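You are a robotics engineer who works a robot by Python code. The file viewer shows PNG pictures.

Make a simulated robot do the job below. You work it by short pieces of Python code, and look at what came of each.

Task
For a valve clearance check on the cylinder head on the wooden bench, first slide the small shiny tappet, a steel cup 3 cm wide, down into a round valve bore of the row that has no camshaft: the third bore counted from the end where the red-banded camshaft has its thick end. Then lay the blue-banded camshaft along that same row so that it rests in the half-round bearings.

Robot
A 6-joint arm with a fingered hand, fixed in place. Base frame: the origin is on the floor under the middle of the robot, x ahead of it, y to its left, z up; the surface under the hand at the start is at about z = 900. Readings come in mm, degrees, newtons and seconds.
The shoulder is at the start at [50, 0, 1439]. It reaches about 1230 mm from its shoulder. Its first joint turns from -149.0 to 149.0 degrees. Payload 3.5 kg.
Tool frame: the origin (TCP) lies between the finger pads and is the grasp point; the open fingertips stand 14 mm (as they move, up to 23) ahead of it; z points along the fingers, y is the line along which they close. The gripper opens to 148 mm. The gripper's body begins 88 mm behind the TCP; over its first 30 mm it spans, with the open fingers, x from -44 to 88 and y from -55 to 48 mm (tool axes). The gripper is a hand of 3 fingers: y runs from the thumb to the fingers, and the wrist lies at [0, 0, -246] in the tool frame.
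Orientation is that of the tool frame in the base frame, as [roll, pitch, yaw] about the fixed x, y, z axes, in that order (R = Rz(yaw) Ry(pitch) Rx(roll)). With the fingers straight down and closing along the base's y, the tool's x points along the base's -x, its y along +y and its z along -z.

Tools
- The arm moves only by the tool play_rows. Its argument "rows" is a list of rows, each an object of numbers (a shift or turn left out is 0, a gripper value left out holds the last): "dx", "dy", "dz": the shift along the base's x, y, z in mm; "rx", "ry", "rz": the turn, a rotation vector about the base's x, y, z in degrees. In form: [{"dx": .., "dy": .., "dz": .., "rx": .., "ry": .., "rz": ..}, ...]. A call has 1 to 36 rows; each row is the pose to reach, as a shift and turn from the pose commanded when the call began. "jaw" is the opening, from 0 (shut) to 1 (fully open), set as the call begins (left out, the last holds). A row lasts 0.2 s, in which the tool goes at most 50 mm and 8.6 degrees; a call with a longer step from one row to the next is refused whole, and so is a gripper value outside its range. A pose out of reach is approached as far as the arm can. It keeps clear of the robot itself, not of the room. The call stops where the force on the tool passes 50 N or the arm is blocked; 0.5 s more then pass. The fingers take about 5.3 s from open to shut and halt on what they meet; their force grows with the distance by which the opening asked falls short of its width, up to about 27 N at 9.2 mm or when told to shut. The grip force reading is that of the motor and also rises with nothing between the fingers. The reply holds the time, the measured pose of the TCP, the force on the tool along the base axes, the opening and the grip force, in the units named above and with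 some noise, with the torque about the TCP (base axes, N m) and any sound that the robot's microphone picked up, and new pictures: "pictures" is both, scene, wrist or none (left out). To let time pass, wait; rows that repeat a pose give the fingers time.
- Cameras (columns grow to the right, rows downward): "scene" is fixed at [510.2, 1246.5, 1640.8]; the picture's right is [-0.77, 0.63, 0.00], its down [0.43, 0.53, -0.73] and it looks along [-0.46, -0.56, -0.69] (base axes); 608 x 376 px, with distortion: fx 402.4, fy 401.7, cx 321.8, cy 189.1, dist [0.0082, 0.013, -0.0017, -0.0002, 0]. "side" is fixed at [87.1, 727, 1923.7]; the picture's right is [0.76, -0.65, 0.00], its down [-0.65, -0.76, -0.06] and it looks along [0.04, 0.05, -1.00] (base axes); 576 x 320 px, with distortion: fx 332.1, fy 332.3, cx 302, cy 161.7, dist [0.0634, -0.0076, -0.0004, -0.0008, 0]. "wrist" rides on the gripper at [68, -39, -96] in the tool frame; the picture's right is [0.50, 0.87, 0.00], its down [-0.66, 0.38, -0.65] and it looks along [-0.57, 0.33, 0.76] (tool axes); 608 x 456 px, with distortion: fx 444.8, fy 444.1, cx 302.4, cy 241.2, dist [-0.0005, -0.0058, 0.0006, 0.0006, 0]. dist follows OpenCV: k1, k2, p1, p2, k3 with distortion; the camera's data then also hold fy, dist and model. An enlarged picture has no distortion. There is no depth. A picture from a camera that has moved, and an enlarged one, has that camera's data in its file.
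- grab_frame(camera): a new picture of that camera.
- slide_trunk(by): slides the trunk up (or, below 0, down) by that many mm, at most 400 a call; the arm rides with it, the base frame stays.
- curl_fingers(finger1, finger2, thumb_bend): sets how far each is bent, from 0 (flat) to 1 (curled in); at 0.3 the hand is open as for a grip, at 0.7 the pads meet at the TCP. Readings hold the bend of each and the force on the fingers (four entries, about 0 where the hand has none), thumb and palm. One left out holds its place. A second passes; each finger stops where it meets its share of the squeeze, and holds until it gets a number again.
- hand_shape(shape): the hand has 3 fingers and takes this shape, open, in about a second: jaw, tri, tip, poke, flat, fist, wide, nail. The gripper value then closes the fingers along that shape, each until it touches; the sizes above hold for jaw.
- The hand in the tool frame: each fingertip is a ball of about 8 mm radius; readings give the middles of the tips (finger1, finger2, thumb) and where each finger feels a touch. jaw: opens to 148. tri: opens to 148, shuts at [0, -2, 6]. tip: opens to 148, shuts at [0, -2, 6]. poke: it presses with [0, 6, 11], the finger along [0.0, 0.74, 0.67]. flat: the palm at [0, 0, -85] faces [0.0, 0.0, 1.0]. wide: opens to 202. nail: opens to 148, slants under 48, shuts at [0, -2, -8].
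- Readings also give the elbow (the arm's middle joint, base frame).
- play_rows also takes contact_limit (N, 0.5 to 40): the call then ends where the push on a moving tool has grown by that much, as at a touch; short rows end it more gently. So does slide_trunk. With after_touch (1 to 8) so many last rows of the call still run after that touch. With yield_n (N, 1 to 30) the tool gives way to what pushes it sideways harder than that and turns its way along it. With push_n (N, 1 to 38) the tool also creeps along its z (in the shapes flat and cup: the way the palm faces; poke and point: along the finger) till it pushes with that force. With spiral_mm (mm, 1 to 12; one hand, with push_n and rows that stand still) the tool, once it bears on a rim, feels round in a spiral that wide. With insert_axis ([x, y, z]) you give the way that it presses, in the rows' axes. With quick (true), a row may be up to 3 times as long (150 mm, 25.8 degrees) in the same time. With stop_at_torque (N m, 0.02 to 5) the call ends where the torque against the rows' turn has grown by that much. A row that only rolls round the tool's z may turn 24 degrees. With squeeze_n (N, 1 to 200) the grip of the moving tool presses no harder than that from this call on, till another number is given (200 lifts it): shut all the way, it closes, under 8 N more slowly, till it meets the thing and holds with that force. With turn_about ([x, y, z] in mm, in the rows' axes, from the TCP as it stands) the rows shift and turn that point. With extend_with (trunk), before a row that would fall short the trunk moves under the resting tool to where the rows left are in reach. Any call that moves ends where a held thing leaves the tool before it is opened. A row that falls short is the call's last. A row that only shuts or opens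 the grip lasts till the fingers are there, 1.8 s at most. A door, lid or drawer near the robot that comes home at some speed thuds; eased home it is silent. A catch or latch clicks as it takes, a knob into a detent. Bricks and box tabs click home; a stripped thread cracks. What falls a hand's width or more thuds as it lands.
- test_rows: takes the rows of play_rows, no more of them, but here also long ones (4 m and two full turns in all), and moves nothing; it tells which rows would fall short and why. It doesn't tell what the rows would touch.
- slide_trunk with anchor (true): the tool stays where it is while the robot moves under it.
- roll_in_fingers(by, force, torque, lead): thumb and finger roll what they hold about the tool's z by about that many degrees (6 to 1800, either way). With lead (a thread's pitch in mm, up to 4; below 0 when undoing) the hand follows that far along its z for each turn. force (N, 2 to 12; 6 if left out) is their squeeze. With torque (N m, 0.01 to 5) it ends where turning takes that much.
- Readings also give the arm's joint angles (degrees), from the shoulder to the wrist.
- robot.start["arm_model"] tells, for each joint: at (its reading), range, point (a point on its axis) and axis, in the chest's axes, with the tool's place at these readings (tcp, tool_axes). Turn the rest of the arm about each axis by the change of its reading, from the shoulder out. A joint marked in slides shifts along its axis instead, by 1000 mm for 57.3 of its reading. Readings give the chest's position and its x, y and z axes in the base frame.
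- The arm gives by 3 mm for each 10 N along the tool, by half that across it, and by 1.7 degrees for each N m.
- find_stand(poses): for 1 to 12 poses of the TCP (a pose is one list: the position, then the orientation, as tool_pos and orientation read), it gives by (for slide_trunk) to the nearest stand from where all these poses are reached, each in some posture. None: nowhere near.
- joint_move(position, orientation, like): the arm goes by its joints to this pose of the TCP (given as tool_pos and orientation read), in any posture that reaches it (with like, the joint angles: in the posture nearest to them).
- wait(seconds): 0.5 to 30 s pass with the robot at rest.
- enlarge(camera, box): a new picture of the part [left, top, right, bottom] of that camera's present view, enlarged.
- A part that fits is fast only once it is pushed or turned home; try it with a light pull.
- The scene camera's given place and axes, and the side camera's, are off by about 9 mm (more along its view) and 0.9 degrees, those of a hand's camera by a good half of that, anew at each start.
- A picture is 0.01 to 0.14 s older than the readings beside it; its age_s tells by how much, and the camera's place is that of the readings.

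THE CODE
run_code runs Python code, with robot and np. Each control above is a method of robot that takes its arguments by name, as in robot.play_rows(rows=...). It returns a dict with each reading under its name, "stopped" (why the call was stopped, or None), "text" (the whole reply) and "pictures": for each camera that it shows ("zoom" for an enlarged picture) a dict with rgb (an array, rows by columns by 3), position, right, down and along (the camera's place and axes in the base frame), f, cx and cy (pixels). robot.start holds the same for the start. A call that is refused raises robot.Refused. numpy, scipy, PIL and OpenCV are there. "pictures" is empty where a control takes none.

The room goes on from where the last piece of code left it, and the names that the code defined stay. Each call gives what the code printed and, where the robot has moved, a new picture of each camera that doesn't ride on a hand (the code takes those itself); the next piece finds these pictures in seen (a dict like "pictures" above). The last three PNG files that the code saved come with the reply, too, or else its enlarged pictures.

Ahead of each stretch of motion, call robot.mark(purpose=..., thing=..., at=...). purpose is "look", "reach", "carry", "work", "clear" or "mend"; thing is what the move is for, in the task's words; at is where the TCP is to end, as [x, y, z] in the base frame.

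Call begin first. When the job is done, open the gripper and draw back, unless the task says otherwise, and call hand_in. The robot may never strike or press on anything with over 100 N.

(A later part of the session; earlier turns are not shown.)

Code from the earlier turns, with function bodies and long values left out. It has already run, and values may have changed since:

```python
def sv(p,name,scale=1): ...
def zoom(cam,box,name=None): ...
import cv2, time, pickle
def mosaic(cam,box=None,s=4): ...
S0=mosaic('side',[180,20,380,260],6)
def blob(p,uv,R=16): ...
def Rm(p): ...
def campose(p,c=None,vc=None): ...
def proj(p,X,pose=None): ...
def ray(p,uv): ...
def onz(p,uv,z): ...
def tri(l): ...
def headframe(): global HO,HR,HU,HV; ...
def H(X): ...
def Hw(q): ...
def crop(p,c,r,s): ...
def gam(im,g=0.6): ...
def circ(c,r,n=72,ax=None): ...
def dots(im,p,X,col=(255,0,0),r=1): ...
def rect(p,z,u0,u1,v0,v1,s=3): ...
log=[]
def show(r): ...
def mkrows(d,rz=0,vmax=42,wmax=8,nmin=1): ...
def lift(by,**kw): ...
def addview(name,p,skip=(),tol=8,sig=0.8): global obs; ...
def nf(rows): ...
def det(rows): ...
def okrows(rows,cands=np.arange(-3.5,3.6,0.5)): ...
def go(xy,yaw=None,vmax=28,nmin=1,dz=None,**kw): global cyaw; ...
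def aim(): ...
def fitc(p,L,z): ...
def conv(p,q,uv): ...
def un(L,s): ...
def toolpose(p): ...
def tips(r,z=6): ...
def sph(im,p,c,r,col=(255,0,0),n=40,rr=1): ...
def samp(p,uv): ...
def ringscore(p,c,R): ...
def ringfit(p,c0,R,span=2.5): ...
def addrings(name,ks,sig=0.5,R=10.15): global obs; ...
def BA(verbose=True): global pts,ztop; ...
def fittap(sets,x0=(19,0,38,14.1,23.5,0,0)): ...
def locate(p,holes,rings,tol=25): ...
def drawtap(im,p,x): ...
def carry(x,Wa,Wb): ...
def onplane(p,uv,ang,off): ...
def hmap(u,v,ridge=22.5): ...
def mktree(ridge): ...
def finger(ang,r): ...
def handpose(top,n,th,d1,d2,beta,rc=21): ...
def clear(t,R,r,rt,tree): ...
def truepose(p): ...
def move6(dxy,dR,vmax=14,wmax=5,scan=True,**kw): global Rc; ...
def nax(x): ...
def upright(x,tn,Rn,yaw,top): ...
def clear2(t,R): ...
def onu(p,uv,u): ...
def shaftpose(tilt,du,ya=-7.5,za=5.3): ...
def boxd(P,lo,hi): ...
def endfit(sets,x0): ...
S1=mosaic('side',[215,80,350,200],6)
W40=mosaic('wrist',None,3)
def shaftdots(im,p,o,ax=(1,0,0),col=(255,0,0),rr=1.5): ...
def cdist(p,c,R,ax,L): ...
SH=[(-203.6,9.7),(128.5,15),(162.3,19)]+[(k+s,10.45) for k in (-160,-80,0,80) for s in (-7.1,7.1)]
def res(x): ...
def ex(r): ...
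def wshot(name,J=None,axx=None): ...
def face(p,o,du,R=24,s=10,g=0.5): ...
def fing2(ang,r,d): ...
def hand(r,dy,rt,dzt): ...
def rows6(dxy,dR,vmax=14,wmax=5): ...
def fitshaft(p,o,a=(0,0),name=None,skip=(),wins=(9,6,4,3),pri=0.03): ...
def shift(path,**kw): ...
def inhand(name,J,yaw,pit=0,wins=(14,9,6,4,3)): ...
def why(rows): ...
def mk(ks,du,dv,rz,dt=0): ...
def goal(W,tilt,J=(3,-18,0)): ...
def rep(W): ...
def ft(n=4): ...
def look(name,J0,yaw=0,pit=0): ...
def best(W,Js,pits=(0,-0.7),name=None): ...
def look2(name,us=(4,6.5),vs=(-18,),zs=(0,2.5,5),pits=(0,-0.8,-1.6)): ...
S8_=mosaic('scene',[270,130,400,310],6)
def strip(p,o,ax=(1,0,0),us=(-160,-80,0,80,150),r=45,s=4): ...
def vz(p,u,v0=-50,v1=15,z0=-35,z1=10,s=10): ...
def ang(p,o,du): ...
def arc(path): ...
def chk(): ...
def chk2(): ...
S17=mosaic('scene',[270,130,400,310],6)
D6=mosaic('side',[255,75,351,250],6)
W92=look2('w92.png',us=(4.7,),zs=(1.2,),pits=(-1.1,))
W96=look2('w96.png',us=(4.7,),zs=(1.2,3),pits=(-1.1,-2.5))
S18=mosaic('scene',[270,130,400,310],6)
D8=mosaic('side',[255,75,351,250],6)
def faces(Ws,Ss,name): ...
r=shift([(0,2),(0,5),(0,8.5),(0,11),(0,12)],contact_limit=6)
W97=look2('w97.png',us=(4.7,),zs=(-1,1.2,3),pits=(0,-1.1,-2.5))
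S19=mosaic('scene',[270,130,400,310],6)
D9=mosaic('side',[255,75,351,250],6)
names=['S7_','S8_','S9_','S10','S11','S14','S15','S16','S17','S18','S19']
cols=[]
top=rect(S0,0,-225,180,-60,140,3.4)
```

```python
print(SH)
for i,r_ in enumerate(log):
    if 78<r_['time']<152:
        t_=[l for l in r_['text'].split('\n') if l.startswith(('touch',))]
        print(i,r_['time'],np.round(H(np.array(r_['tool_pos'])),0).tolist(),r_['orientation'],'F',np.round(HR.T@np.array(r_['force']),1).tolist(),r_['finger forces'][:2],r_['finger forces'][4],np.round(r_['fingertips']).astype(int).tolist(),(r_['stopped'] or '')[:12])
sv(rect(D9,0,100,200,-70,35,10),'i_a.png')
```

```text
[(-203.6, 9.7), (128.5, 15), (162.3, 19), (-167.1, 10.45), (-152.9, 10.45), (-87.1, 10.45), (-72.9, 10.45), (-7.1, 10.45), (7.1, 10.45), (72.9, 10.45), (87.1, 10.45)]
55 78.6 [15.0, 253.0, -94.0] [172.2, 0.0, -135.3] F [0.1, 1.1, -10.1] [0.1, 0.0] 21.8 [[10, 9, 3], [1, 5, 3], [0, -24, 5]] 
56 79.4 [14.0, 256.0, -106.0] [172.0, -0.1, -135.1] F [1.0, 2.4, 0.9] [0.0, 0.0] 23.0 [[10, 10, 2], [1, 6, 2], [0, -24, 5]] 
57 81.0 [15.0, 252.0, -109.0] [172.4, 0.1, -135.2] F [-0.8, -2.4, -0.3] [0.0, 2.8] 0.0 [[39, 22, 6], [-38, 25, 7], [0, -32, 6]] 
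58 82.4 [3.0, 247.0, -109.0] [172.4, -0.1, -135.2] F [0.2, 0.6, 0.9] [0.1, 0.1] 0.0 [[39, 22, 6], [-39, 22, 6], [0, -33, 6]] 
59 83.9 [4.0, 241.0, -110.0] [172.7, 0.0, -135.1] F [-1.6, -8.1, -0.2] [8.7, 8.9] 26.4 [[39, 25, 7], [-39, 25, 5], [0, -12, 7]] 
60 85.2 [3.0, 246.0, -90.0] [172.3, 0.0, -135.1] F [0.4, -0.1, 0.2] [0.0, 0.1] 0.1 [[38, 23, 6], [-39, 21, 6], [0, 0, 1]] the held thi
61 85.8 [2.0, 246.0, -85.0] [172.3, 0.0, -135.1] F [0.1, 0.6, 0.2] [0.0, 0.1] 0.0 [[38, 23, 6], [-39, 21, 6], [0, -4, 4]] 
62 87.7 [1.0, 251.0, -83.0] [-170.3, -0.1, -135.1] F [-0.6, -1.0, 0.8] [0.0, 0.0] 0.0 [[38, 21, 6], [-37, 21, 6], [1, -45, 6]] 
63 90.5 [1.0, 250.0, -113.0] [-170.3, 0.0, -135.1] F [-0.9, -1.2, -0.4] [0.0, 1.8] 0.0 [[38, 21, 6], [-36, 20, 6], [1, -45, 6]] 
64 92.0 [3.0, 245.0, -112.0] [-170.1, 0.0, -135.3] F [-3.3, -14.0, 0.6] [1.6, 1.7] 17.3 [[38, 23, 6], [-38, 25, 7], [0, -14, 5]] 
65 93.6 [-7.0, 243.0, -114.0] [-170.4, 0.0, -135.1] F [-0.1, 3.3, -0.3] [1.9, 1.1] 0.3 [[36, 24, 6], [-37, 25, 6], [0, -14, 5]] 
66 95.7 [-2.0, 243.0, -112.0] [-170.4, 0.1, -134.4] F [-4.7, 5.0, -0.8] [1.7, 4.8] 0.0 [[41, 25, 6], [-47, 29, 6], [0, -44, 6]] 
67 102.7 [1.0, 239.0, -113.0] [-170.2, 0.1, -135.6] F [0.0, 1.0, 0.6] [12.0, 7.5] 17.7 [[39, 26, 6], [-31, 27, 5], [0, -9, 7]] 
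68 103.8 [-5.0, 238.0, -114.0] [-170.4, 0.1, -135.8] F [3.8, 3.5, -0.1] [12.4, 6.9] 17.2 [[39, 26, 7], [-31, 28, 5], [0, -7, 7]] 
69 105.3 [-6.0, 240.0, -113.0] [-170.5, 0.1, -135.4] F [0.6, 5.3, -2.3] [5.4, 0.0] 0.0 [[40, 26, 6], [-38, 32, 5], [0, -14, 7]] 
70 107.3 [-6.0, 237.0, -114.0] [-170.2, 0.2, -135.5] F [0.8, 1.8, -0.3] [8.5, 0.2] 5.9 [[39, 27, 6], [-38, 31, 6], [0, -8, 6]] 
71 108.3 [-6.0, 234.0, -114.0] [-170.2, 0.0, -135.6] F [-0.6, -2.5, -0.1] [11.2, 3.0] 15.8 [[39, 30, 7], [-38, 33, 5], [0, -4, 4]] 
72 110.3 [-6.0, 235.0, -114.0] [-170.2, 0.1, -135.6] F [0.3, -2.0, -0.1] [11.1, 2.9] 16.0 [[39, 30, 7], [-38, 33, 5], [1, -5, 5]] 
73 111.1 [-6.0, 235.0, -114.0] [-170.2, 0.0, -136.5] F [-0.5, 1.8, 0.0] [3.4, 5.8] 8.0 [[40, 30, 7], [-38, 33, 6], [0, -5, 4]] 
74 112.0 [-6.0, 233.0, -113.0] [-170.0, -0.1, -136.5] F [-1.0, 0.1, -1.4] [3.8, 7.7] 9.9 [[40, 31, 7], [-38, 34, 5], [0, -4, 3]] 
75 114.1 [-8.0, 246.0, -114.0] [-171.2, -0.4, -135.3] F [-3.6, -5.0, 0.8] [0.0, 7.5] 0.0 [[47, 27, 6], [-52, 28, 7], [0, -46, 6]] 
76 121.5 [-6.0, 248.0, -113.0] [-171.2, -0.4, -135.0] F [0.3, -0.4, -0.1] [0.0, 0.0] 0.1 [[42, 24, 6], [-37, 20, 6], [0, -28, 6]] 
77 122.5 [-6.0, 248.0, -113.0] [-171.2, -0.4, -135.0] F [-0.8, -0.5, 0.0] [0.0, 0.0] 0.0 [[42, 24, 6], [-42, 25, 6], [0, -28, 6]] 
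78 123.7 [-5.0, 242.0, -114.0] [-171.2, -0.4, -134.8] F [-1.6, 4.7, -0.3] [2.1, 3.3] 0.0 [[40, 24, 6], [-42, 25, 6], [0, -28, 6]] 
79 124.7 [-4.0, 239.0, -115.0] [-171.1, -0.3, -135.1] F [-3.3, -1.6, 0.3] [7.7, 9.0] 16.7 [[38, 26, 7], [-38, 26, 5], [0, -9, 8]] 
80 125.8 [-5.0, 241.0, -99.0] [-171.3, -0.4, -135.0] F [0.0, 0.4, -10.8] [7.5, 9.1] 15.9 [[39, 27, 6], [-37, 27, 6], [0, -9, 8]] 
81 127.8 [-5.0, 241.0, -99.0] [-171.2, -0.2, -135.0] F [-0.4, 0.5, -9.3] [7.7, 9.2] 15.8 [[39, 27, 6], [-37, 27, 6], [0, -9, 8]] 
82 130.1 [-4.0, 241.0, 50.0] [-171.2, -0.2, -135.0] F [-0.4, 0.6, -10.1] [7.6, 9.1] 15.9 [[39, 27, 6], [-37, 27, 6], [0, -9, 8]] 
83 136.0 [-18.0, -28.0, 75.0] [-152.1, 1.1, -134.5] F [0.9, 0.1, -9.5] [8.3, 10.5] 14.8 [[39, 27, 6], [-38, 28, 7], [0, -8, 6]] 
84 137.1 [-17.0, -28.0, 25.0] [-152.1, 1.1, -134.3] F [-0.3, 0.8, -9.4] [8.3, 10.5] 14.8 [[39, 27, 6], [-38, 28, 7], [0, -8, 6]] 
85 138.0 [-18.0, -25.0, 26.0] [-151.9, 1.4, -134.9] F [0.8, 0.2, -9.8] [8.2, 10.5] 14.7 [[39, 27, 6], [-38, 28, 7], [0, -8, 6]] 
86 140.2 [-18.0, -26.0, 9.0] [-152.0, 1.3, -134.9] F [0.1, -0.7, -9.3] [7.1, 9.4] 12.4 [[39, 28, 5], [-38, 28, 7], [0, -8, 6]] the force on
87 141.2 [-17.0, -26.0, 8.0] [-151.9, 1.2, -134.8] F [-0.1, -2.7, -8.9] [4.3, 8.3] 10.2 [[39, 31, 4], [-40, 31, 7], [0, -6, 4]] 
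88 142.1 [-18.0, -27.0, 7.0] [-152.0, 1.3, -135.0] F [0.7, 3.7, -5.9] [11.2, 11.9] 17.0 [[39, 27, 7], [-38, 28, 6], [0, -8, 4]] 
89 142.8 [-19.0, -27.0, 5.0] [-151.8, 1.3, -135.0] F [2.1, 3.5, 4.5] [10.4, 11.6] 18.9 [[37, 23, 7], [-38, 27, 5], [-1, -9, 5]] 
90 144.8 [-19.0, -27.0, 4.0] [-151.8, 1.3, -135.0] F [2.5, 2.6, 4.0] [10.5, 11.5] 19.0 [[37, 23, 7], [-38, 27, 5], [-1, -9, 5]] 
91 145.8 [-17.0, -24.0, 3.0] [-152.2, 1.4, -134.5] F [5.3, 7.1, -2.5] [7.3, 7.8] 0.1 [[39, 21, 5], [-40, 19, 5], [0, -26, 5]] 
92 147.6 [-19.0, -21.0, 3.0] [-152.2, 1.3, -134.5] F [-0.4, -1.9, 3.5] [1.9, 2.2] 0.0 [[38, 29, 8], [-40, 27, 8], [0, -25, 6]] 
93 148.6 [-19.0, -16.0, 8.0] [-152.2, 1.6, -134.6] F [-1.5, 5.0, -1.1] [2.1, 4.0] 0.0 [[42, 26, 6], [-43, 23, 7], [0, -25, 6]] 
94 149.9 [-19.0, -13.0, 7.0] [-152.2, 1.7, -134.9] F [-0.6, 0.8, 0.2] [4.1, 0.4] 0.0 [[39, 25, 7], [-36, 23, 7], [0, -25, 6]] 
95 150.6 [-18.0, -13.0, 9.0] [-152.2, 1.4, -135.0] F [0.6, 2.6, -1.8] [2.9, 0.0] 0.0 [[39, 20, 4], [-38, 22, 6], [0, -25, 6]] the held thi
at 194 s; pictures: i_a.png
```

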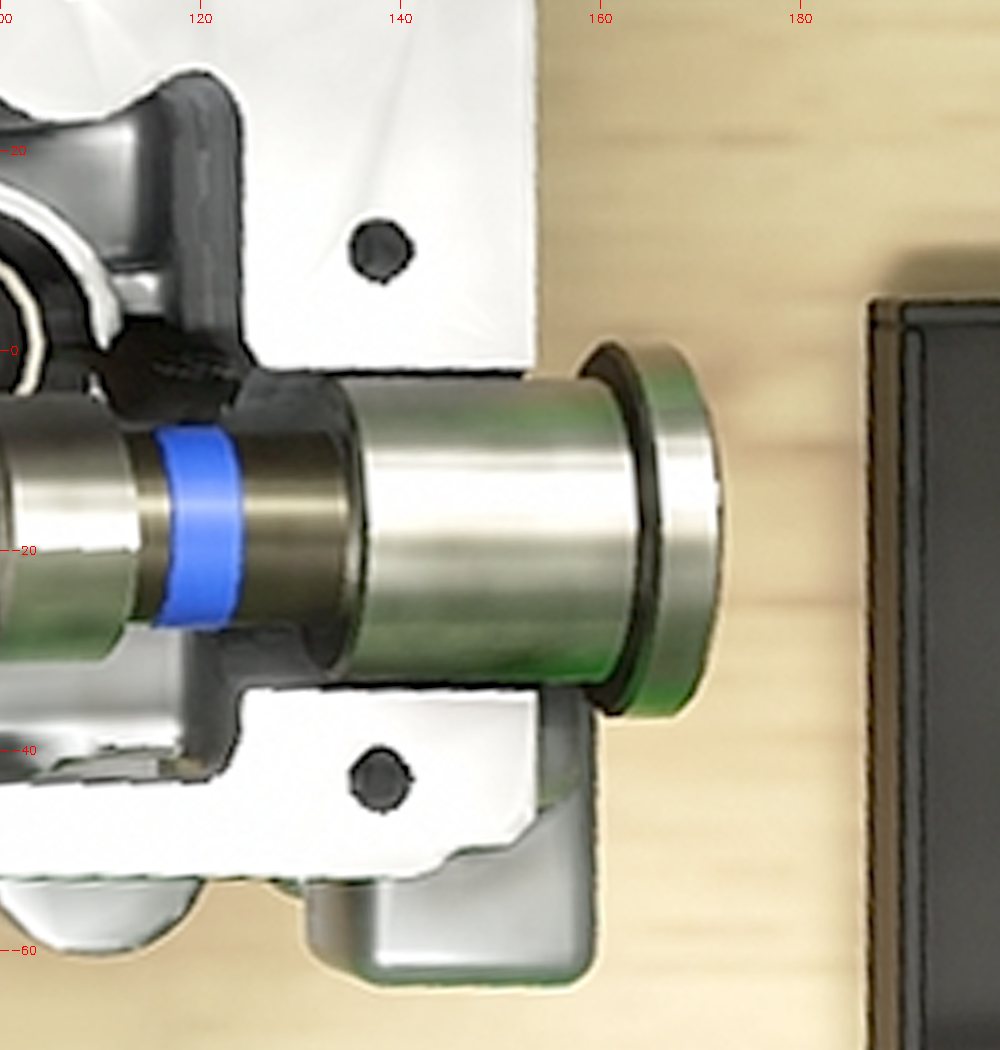

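```python
for i,r_ in enumerate(log):
    if 150<r_['time']<182:
        t_=[l for l in r_['text'].split('\n') if l.startswith(('touch','sound'))]
        print(i,r_['time'],np.round(H(np.array(r_['tool_pos'])),1).tolist(),r_['orientation'],'F',np.round(HR.T@np.array(r_['force']),1).tolist(),r_['finger forces'][:2],r_['finger forces'][4],np.round(r_['fingertips']).astype(int).tolist(),(r_['stopped'] or '')[:12],t_)
sv(np.vstack([rect(p_,0,-215,-65,-45,10,9) for p_ in (S0,D6)]),'j_a.png')
```

```text
95 150.6 [-18.2, -13.1, 9.0] [-152.2, 1.4, -135.0] F [0.6, 2.6, -1.8] [2.9, 0.0] 0.0 [[39, 20, 4], [-38, 22, 6], [0, -25, 6]] the held thi ['touch: [[39.1, 13.4, 3.8], -, -]']
96 154.2 [-19.1, -12.9, 54.1] [-152.1, 1.4, -134.9] F [0.6, -0.1, -1.2] [0.0, 0.0] 0.0 [[39, 22, 6], [-40, 22, 5], [1, -26, 6]]  []
97 155.7 [4.0, -13.8, 54.9] [-152.1, 1.4, -134.9] F [0.3, 0.3, -0.1] [0.0, 0.0] 0.0 [[39, 22, 6], [-40, 22, 5], [1, -26, 6]]  []
98 158.5 [3.6, -13.3, 18.1] [-152.1, 1.4, -135.0] F [-0.1, -0.4, -0.3] [0.0, 0.0] 0.1 [[39, 22, 6], [-40, 22, 5], [1, -26, 6]]  []
99 160.4 [-2.7, -15.0, 16.5] [-152.2, 1.7, -135.2] F [7.0, 0.9, -2.6] [7.8, 0.0] 0.0 [[41, 22, 4], [-40, 22, 5], [1, -26, 6]]  ['touch: [[47.7, 21.1, 8.0], -, -]']
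100 161.7 [-6.0, -15.5, 16.7] [-152.1, 1.7, -135.3] F [9.3, 1.7, -0.6] [9.6, 0.2] 0.0 [[39, 23, 4], [-38, 23, 6], [1, -26, 6]]  ['touch: [[45.7, 22.3, 7.1], -, -]']
101 163.4 [-0.9, -13.1, 16.1] [-151.9, 1.4, -135.1] F [0.9, 0.6, 0.4] [0.4, 0.1] 0.0 [[47, 28, 6], [-38, 23, 6], [1, -26, 6]]  ['touch: [[49.9, 22.5, 10.0], -, -]']
102 164.3 [-1.3, -13.2, 35.6] [-152.0, 1.3, -135.0] F [-0.0, -0.1, -0.1] [0.0, 0.0] 0.0 [[37, 25, 7], [-38, 23, 6], [1, -26, 6]]  []
103 167.0 [140.6, -19.8, 35.8] [-152.0, 1.3, -134.8] F [0.1, -0.0, 0.3] [0.0, 0.1] 0.0 [[37, 25, 7], [-38, 23, 6], [1, -26, 6]]  []
104 168.8 [139.8, -27.1, 35.6] [-152.9, 0.3, -135.5] F [-0.8, 5.4, 8.4] [9.9, 0.0] 0.0 [[37, 26, 4], [-38, 23, 6], [1, -26, 6]] stopped in r ['touch: [[39.3, 24.5, 14.2], -, -]']
105 170.9 [135.3, -37.9, 38.8] [-151.4, -0.2, -135.7] F [-0.4, 8.8, 14.3] [17.4, 0.0] 0.1 [[33, 28, 3], [-38, 23, 6], [1, -26, 6]] stopped in r ['touch: [[30.0, 31.0, 12.2], -, -]']
106 172.1 [137.4, -39.2, 75.4] [-150.4, 0.8, -135.2] F [0.9, 0.1, -0.1] [0.2, 0.1] 0.1 [[36, 26, 5], [-38, 23, 6], [1, -26, 6]]  []
107 174.6 [25.3, -6.7, 43.5] [179.2, -0.3, -135.2] F [-0.2, 0.2, 0.2] [0.0, 0.0] 0.1 [[36, 26, 5], [-38, 23, 6], [1, -26, 6]]  []
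108 177.3 [25.4, -8.0, 15.8] [179.6, -0.2, -135.2] F [0.2, -1.2, 9.2] [0.1, 0.0] 8.9 [[36, 26, 5], [-38, 23, 6], [0, -26, 6]]  ['touch: [-, -, [0.2, -24.3, 10.8]]']
109 178.3 [24.9, -11.6, 15.0] [179.8, -0.2, -135.3] F [-0.1, -6.3, 12.7] [0.0, 0.0] 15.4 [[36, 26, 5], [-38, 23, 6], [0, -25, 6]]  ['touch: [-, -, [0.1, -22.2, 10.6]]']
110 179.6 [24.6, -15.2, 12.3] [179.7, -0.2, -135.3] F [-0.1, -3.0, 4.6] [0.0, 0.1] 3.6 [[36, 26, 5], [-38, 23, 6], [1, -25, 8]]  ['touch: [-, -, [0.2, -20.2, 12.4]]']
111 180.7 [24.4, -13.4, 37.7] [179.0, -0.1, -135.2] F [0.0, 0.6, 0.3] [0.0, 0.0] 0.0 [[36, 26, 5], [-38, 23, 6], [0, -27, 6]]  []
112 181.5 [24.2, -13.1, 37.6] [179.0, -0.1, -135.3] F [-1.1, 0.9, 0.1] [0.0, 0.0] 0.0 [[36, 26, 5], [-38, 23, 6], [1, -54, 6]]  []
at 194 s; pictures: j_a.png
```

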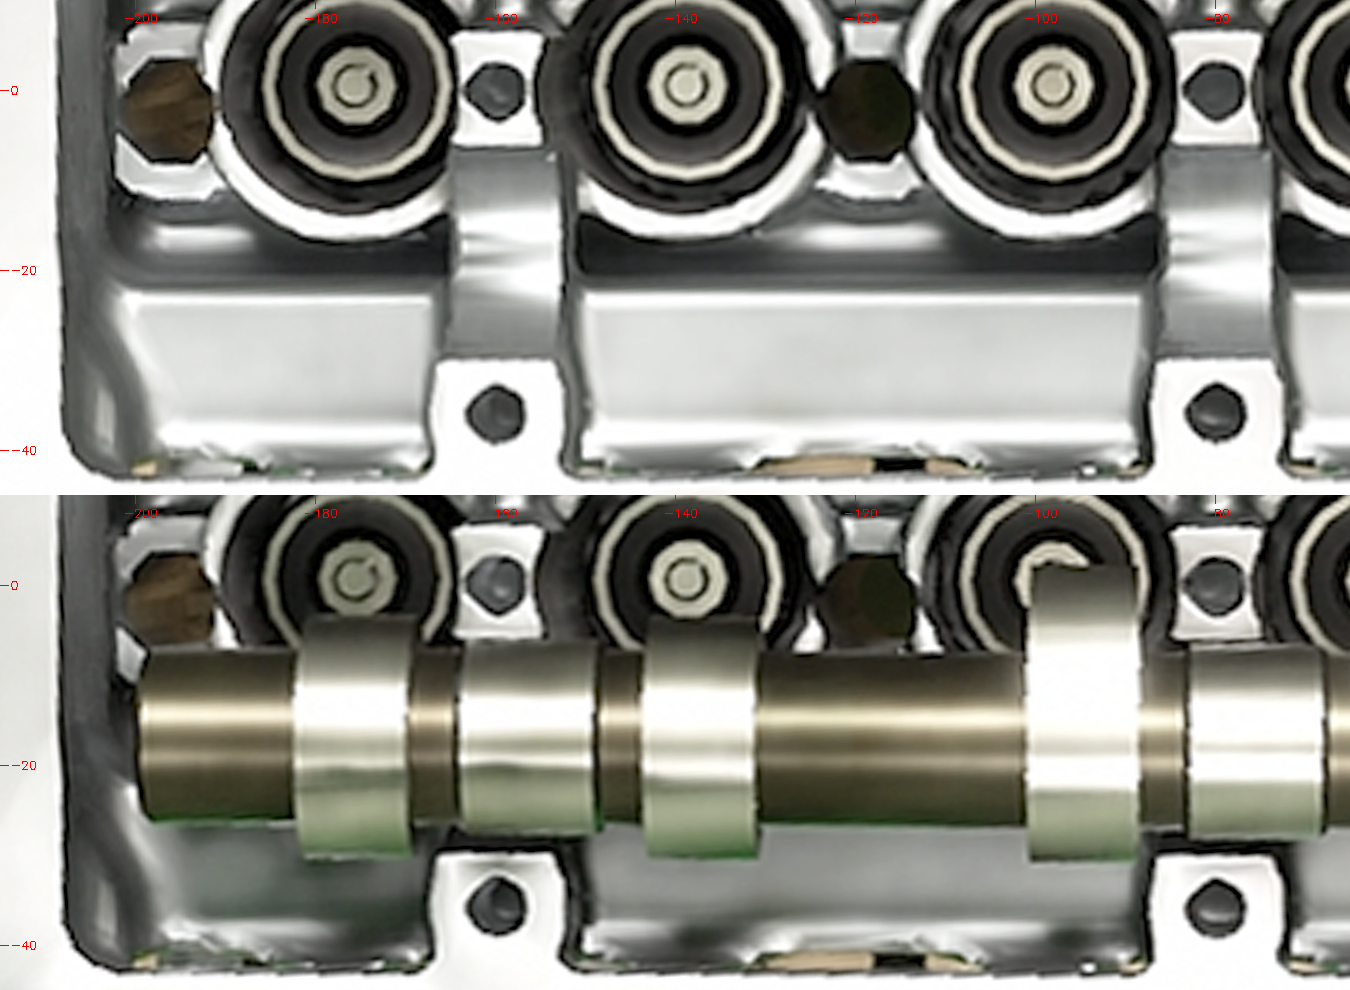

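```python
from scipy.ndimage import map_coordinates, gaussian_filter
from scipy.optimize import least_squares
def arcfit(p,u,R,a0,a1,c0,w=1.6,n=31,sign=None):
    g=gaussian_filter((p['rgb'].astype(float)/255)**0.6,(1,1,0))
    c=np.array(c0,float)
    for it in range(3):
        A=np.radians(np.linspace(a0,a1,n)); rs=np.arange(-w,w+1e-6,0.05); pts=[];ws=[]
        for a in A:
            P=np.stack([np.full_like(rs,u),c[0]+(R+rs)*np.sin(a),c[1]+(R+rs)*np.cos(a)],-1)
            uv=proj(p,Hw(P)); pr=np.stack([map_coordinates(g[...,k],[uv[:,1],uv[:,0]],order=1) for k in range(3)],-1).mean(-1)
            d=gaussian_filter(np.gradient(pr),4)
            d=np.abs(d) if sign is None else sign*d
            i=np.argmax(d); pts.append(P[i,1:]); ws.append(max(d[i],0))
        pts=np.array(pts); ws=np.array(ws); ws=np.sqrt(ws/ws.max())
        s=least_squares(lambda x:(np.linalg.norm(pts-x,axis=1)-R)*ws,c,loss='soft_l1',f_scale=0.15); c=s.x
    return c.round(2).tolist(),round(float(np.median(np.abs(s.fun))),2)
for k,c0 in (('S7_',(-19.5,5.5)),('S9_',(-18,3)),('S10',(-18,3)),('S11',(-18,3))):
    print(k,'stub',arcfit(globals()[k],4.8-203.6,9.7,-50,45,c0,sign=1))
for k in ('S7_','S8_','S9_','S10','S11','S14','S15','S16','S17','S12','S13','S18','S19'):
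    p_=globals()[k]; up=k in('S7_','S13','S18')
    print(k,'-160',arcfit(p_,4.8-167.1,10.45,-50,50,(-17.5,3.8),sign=-1) if k in('S8_','S11') else '','-80',arcfit(p_,4.8-87.1,10.45,-50,50,(-19,4) if up else (-17.5,2.5),sign=-1),'0',arcfit(p_,4.8-7.1,10.45,-55,30,(-18.5,2.5) if up else (-17.5,1.3),sign=-1),
      'thick',arcfit(p_,4.8+128.5,15,-60,60,(-18,-1.5)),'end',arcfit(p_,4.8+162.3,19,-60,60,(-18,-3 if k in('S7_','S8_') else -1.5),sign=1))
```

```text
S7_ stub ([-18.46, 6.03], 0.04)
S9_ stub ([-17.39, 3.19], 0.04)
S10 stub ([-19.48, 3.75], 0.04)
S11 stub ([-17.55, 2.88], 0.04)
S7_ -160  -80 ([-18.01, 4.23], 0.05) 0 ([-17.8, 1.91], 0.04) thick ([-17.42, -3.04], 0.08) end ([-19.05, -4.53], 0.24)
S8_ -160 ([-17.13, 3.17], 0.06) -80 ([-17.38, 1.75], 0.05) 0 ([-17.74, 0.3], 0.04) thick ([-18.37, -3.04], 0.04) end ([-20.29, -4.23], 0.24)
S9_ -160  -80 ([-17.48, 3.09], 0.04) 0 ([-17.56, 1.98], 0.03) thick ([-17.52, -0.73], 0.09) end ([-19.39, -1.78], 0.19)
S10 -160  -80 ([-18.64, 3.49], 0.04) 0 ([-18.2, 2.28], 0.05) thick ([-17.08, -0.69], 0.09) end ([-18.65, -1.83], 0.21)
S11 -160 ([-17.41, 4.05], 0.04) -80 ([-15.13, 2.21], 0.13) 0 ([-17.59, -0.68], 0.11) thick ([-17.48, -0.67], 0.12) end ([-19.84, -2.19], 0.22)
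S14 -160  -80 ([-14.9, 3.55], 0.05) 0 ([-17.75, 1.7], 0.04) thick ([-18.27, -0.89], 0.07) end ([-20.15, -1.93], 0.23)
S15 -160  -80 ([-17.01, 2.61], 0.05) 0 ([-17.7, 1.66], 0.04) thick ([-18.05, -0.93], 0.07) end ([-20.01, -2.04], 0.23)
S16 -160  -80 ([-16.62, 2.36], 0.21) 0 ([-17.47, 1.97], 0.04) thick ([-17.68, -0.87], 0.09) end ([-19.47, -1.86], 0.25)
S17 -160  -80 ([-16.16, 3.48], 0.47) 0 ([-17.47, 2.03], 0.04) thick ([-17.76, -0.82], 0.08) end ([-19.53, -1.79], 0.23)
S12 -160  -80 ([-18.13, 3.88], 0.05) 0 ([-17.91, 2.38], 0.05) thick ([-17.08, -0.84], 0.12) end ([-18.83, -2.11], 0.2)
S13 -160  -80 ([-19.17, 5.26], 0.04) 0 ([-18.31, 3.03], 0.04) thick ([-16.47, -1.51], 0.12) end ([-18.02, -3.06], 0.25)
S18 -160  -80 ([-19.47, 5.78], 0.05) 0 ([-18.53, 3.36], 0.05) thick ([-16.38, -1.6], 0.15) end ([-18.0, -3.15], 0.27)
S19 -160  -80 ([-17.13, 3.03], 0.05) 0 ([-17.46, 1.69], 0.04) thick ([-17.72, -1.3], 0.08) end ([-19.73, -2.41], 0.23)
at 194 s; pictures: none, as the robot has not moved
```

```python
SR=mosaic('scene',[320,130,400,300],6)
for u_,R_,sg in ((-203.6,9.7,1),(-167.1,10.45,-1),(-87.1,10.45,-1),(-7.1,10.45,-1),(72.9,10.45,-1),(128.5,15,None),(162.3,19,1)):
    print(u_,[arcfit(p_,6.3+u_,R_,-50,50,(94,z0),sign=sg) for p_ in (SR,S8_) for z0 in (-1,1)])
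ims=[face(SR,[6.3,94,0],du,R=24,s=6) for du in (-203.6,-174.3,-135.5,-93,-54,-12.5,25.3,69,105.3,162.3)]
sv(np.vstack([np.hstack(ims[:5]),np.hstack(ims[5:])]),'k_a.png')
sv(np.vstack([rect(S0,0,-30,120,-48,10,9),rect(D9,0,-30,120,-48,10,9),rect(S0,0,-30,120,65,123,9)]),'k_b.png',0.85)
```

```text
-203.6 [([94.24, -0.7], 0.51), ([94.27, -0.68], 0.49), ([94.73, -0.71], 0.53), ([94.83, -0.69], 0.57)]
-167.1 [([93.44, 0.0], 0.03), ([93.44, -0.0], 0.04), ([93.44, 0.0], 0.04), ([93.44, 0.0], 0.04)]
-87.1 [([93.47, 0.0], 0.04), ([93.47, -0.0], 0.04), ([93.45, 0.15], 0.03), ([93.45, 0.15], 0.03)]
-7.1 [([93.41, 0.31], 0.04), ([93.41, 0.31], 0.04), ([93.44, 0.3], 0.07), ([93.46, 0.29], 0.06)]
72.9 [([93.43, 0.34], 0.05), ([93.43, 0.34], 0.05), ([93.46, 0.48], 0.03), ([93.46, 0.48], 0.03)]
128.5 [([93.38, -0.04], 0.04), ([93.38, -0.04], 0.04), ([93.4, 0.03], 0.05), ([93.41, 0.03], 0.05)]
162.3 [([93.46, -0.07], 0.02), ([93.46, -0.07], 0.01), ([93.44, 0.04], 0.03), ([93.44, 0.04], 0.03)]
at 194 s; pictures: k_a.png, k_b.png
```

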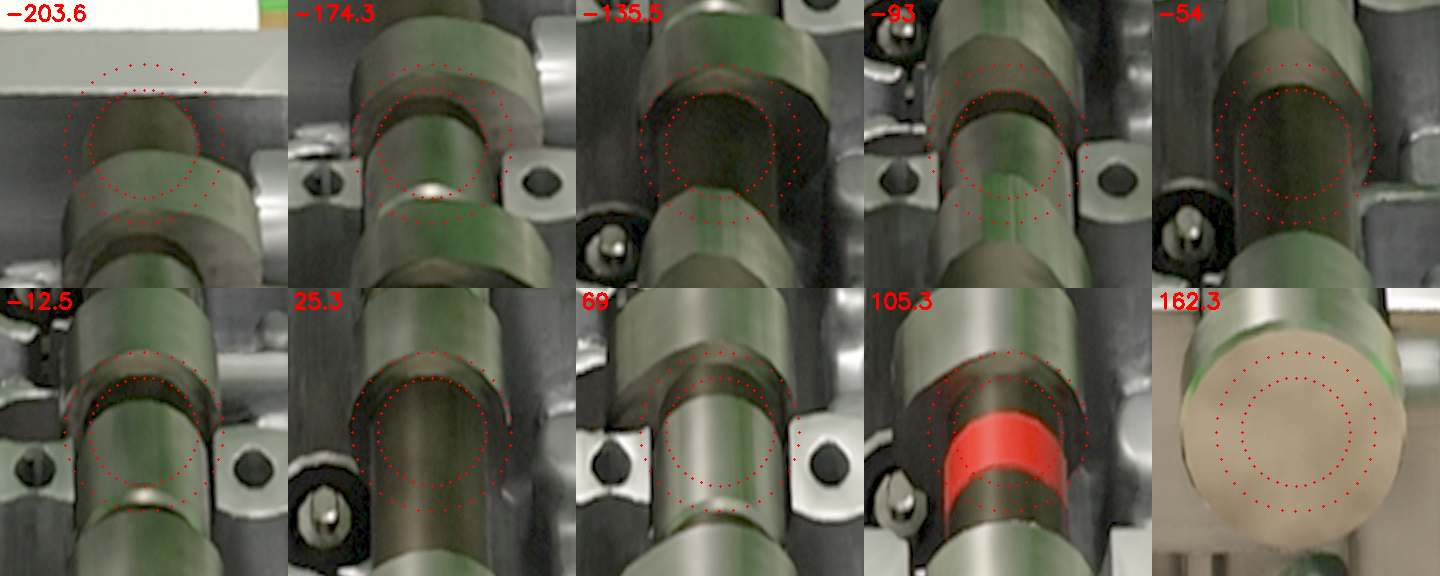

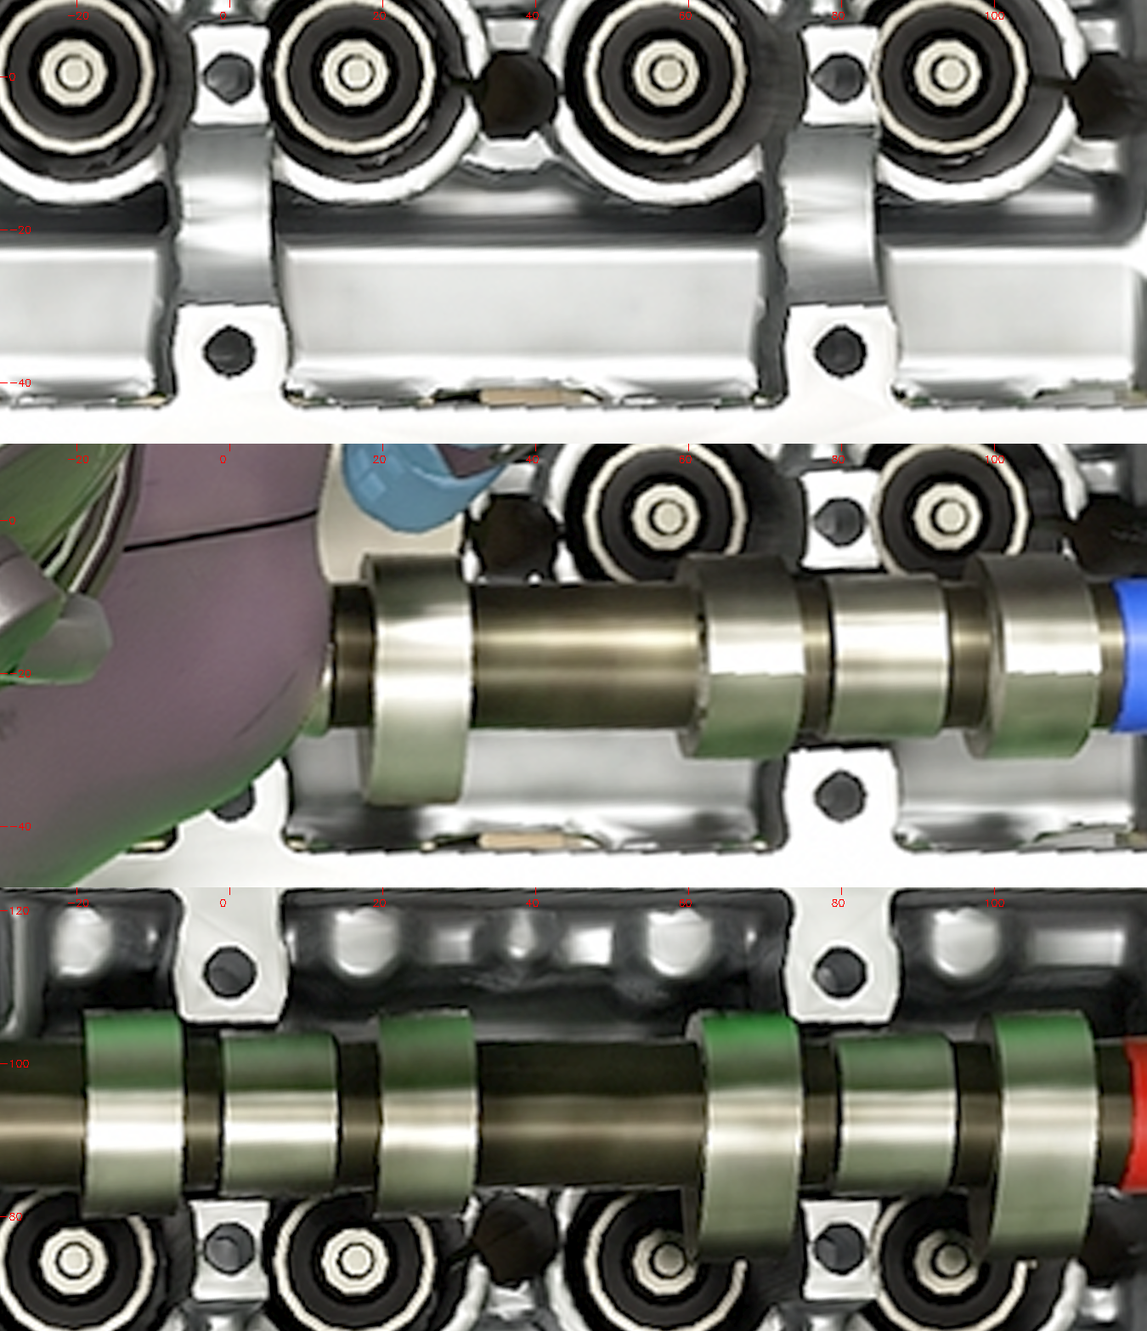

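```python
def meas(p_,du=0.0):
    o={}
    for nm,u_,R_,a1,sg,zs in (('-162',-167.1,10.45,50,-1,(0,2,4)),('-82',-87.1,10.45,50,-1,(-1,1,3,5)),('-2',-7.1,10.45,30,-1,(-1,1,3)),('133',128.5,15,60,None,(-1.5,1))):
        o[nm]=sorted({tuple(np.round(arcfit(p_,4.8+du+u_,R_,-50,a1,(-17.8,z0),sign=sg)[0],1).tolist()) for z0 in zs})
    print(o)
robot.mark(purpose="reach",thing="blue-banded camshaft",at=[float(x) for x in Hw([-23.5,-23.5,36])])
r=show(robot.curl_fingers(finger2=0.42))
r=lift(10)
r=shift([(-0.8,-2),(-2,-5),(-3.2,-8),(-4,-10)],contact_limit=5)
W98=look2('w98.png',us=(4.7,),zs=(1.2,3),pits=(-1.1,-2.5))
```

```text
{'stopped': None, 'time': 195.5, 'tool_pos': [149.3, 741.5, 1065.2], 'orientation': [-170.5, 12.1, -134.8], 'force': [-0.3, 0.6, -0.3], 'ft_torque': [-0.01, -0.01, 0.0], 'grip_width': 72.6, 'grasp_force': 0.1, 'finger forces': [0.0, 0.0, 0.1, 0.0, 0.0, 0.0], 'fingertips': [[35.2, 25.7, 6.3], [-51.3, 30.4, 6.0], [0.7, -53.9, 6.0]], 'joint angles': [-87.3, 0.0, 8.4, 8.4, -15.2, -87.4, -46.5], 'chest position': [-0.8, 0.4, 1301.4]}
['mean force: [-0.27, -0.06, 0.1]']
{'stopped': None, 'time': 196.3, 'tool_pos': [149.0, 741.5, 1075.5], 'orientation': [-170.5, 12.2, -134.7], 'force': [-0.2, -0.4, 0.7], 'ft_torque': [0.01, 0.02, 0.0], 'grip_width': 72.6, 'grasp_force': 0.1, 'finger forces': [0.0, 0.1, 0.1, 0.0, 0.0, 0.0], 'fingertips': [[35.2, 25.7, 6.3], [-51.3, 30.4, 6.0], [0.7, -53.9, 6.0]], 'joint angles': [-87.3, 0.0, 8.4, 8.4, -15.3, -87.4, -46.5], 'chest position': [0.0, 0.2, 1311.2]}
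ok [-2.5 -2.  -1.5 -1.  -0.5  0.   0.5  1.   1.5  2. ] dz -0.25 rows 4
{'stopped': None, 'time': 197.6, 'tool_pos': [153.0, 732.3, 1073.3], 'orientation': [-170.6, 12.2, -134.7], 'force': [-0.2, -0.5, -0.5], 'ft_torque': [0.01, -0.04, 0.01], 'grip_width': 72.6, 'grasp_force': 0.0, 'finger forces': [0.0, 0.0, 0.1, 0.0, 0.0, 0.0], 'fingertips': [[35.2, 25.7, 6.3], [-51.3, 30.4, 6.0], [0.7, -53.9, 6.0]], 'joint angles': [-87.0, 0.0, 8.2, 8.1, -15.2, -87.3, -46.9], 'chest position': [0.0, 0.1, 1311.1]}
["joints allow a turn about the tool's z of: [220.0, -120.0]"]
['bend: [0.51, 0.42, 0.45]']
{'E0o': 0.6, 'E1i': 0.2, 'E3i': 0.5, 'e2': 0.2, 'm2': 0.2} [-0.86  0.13  0.43  0.03 -0.07  0.05]
[(61, [2.9, -18.0, 3.4]), (60, [3.0, -18.0, 3.3]), (51, [3.7, -17.9, 2.7]), (48, [3.7, -17.9, 2.8])]
n 60 med 0.51 J [  2.94 -17.98   3.35] yaw,pitch [ 0.21 -2.87] in tool [-18.48  11.42  39.12] [ 2.54 14.81]
J [  2.94 -17.98   3.35] yaw,pitch [ 0.21 -2.86] thin [-159.86  -18.58   11.5 ] thick [139.77 -17.47  -3.5 ] tips [[-56.0, 1.4, 21.2], [28.6, 6.3, 39.2], [-24.9, -77.0, 41.7]]
TCP [-23.75 -22.84  38.93]
at 198 s; pictures: scene, side, w98.png
```

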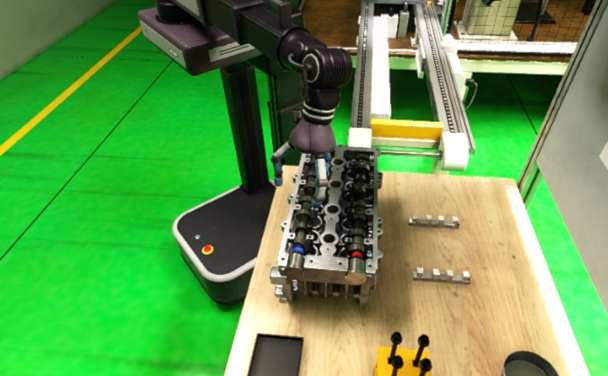

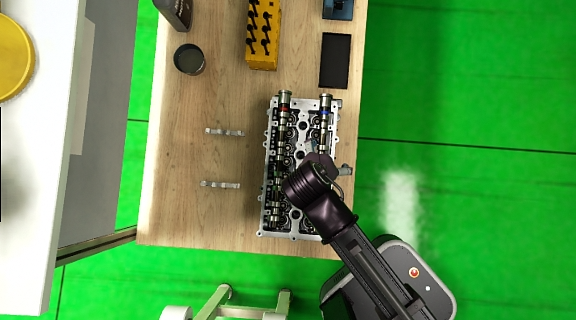

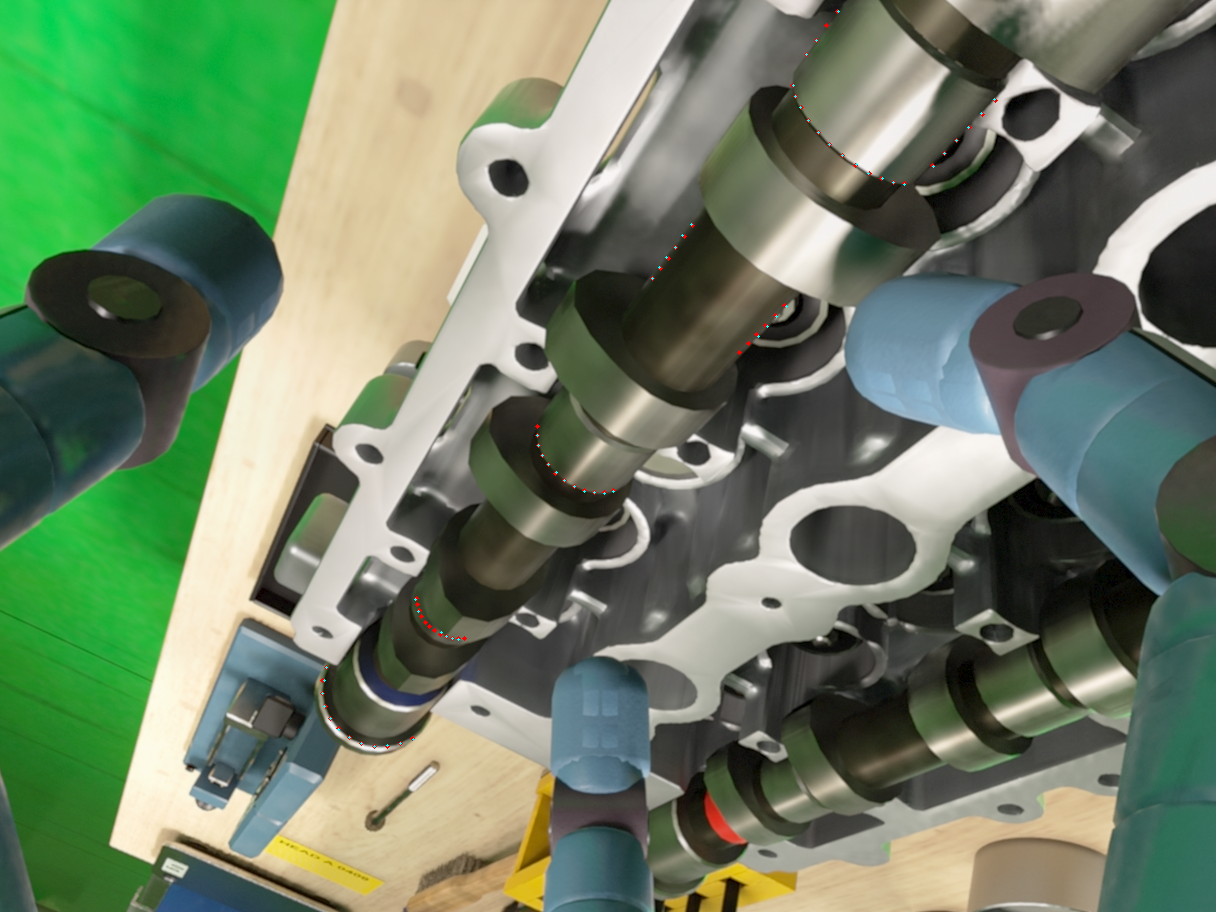

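```python
robot.mark(purpose="work",thing="blue-banded camshaft",at=[float(x) for x in Hw([-23.5,-23,18])])
r=lift(-9,contact_limit=12); ex(r); print(HR.T@np.array(r['force']))
W99=look2('w99.png',us=(4.7,),zs=(0,1.5,3),pits=(0,-1.1,-2.5))
S20=mosaic('scene',[270,130,400,310],6); D10=mosaic('side',[255,75,351,250],6)
meas(S19); meas(S20)
faces((W97,W98,W99),(S17,S19,S20),'f_g.png')
```

```text
{'stopped': None, 'time': 199.0, 'tool_pos': [153.3, 732.3, 1065.5], 'orientation': [-170.9, 12.1, -135.0], 'force': [-1.8, 1.6, 3.6], 'ft_torque': [0.01, 0.2, -0.08], 'grip_width': 73.9, 'grasp_force': 2.4, 'finger forces': [4.4, 0.1, 0.0, 0.0, 0.0, 0.0], 'fingertips': [[32.4, 28.0, 4.5], [-51.3, 30.4, 6.0], [0.7, -53.9, 6.0]], 'joint angles': [-86.9, 0.0, 8.2, 8.1, -14.9, -87.3, -46.8], 'chest position': [-1.7, 0.4, 1303.1]}
['touch: [[35.0, 25.5, 15.2], -, -]']
['bend: [0.51, 0.42, 0.45]', 'touch: [[35.0, 25.5, 15.2], -, -]']
[-0.14  2.4   3.6 ]
{'E0o': 1.2, 'e2': 0.2, 'm2': 0.5} [-0.97  0.03 -0.42 -0.01 -0.12  0.05]
[(62, [3.7, -18.5, 2.3]), (61, [3.7, -18.5, 2.4]), (59, [3.3, -18.2, 2.5]), (58, [3.7, -18.5, 2.2])]
n 58 med 0.58 J [  3.73 -18.44   2.32] yaw,pitch [ 0.08 -2.15] in tool [-21.49   9.53  31.94] [ 2.3  13.94]
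J [  3.73 -18.44   2.32] yaw,pitch [ 0.08 -2.14] thin [-159.15  -18.68    8.42] thick [140.64 -18.25  -2.8 ] tips [[-54.0, 4.1, 14.6], [28.2, 6.4, 30.3], [-25.4, -76.9, 32.7]]
TCP [-24.22 -22.74  30.13]
{'-162': [(-24.8, 1.0), (-21.3, 0.6), (-20.3, 0.4)], '-82': [(-17.1, 3.0)], '-2': [(-17.5, 1.7)], '133': [(-17.6, -1.3)]}
{'-162': [(-19.7, 2.3), (-19.4, 2.3), (-18.5, 2.0)], '-82': [(-17.6, 2.1)], '-2': [(-17.8, 1.0)], '133': [(-17.8, -1.8)]}
at 199 s; pictures: scene, side, w99.png, f_g.png
```

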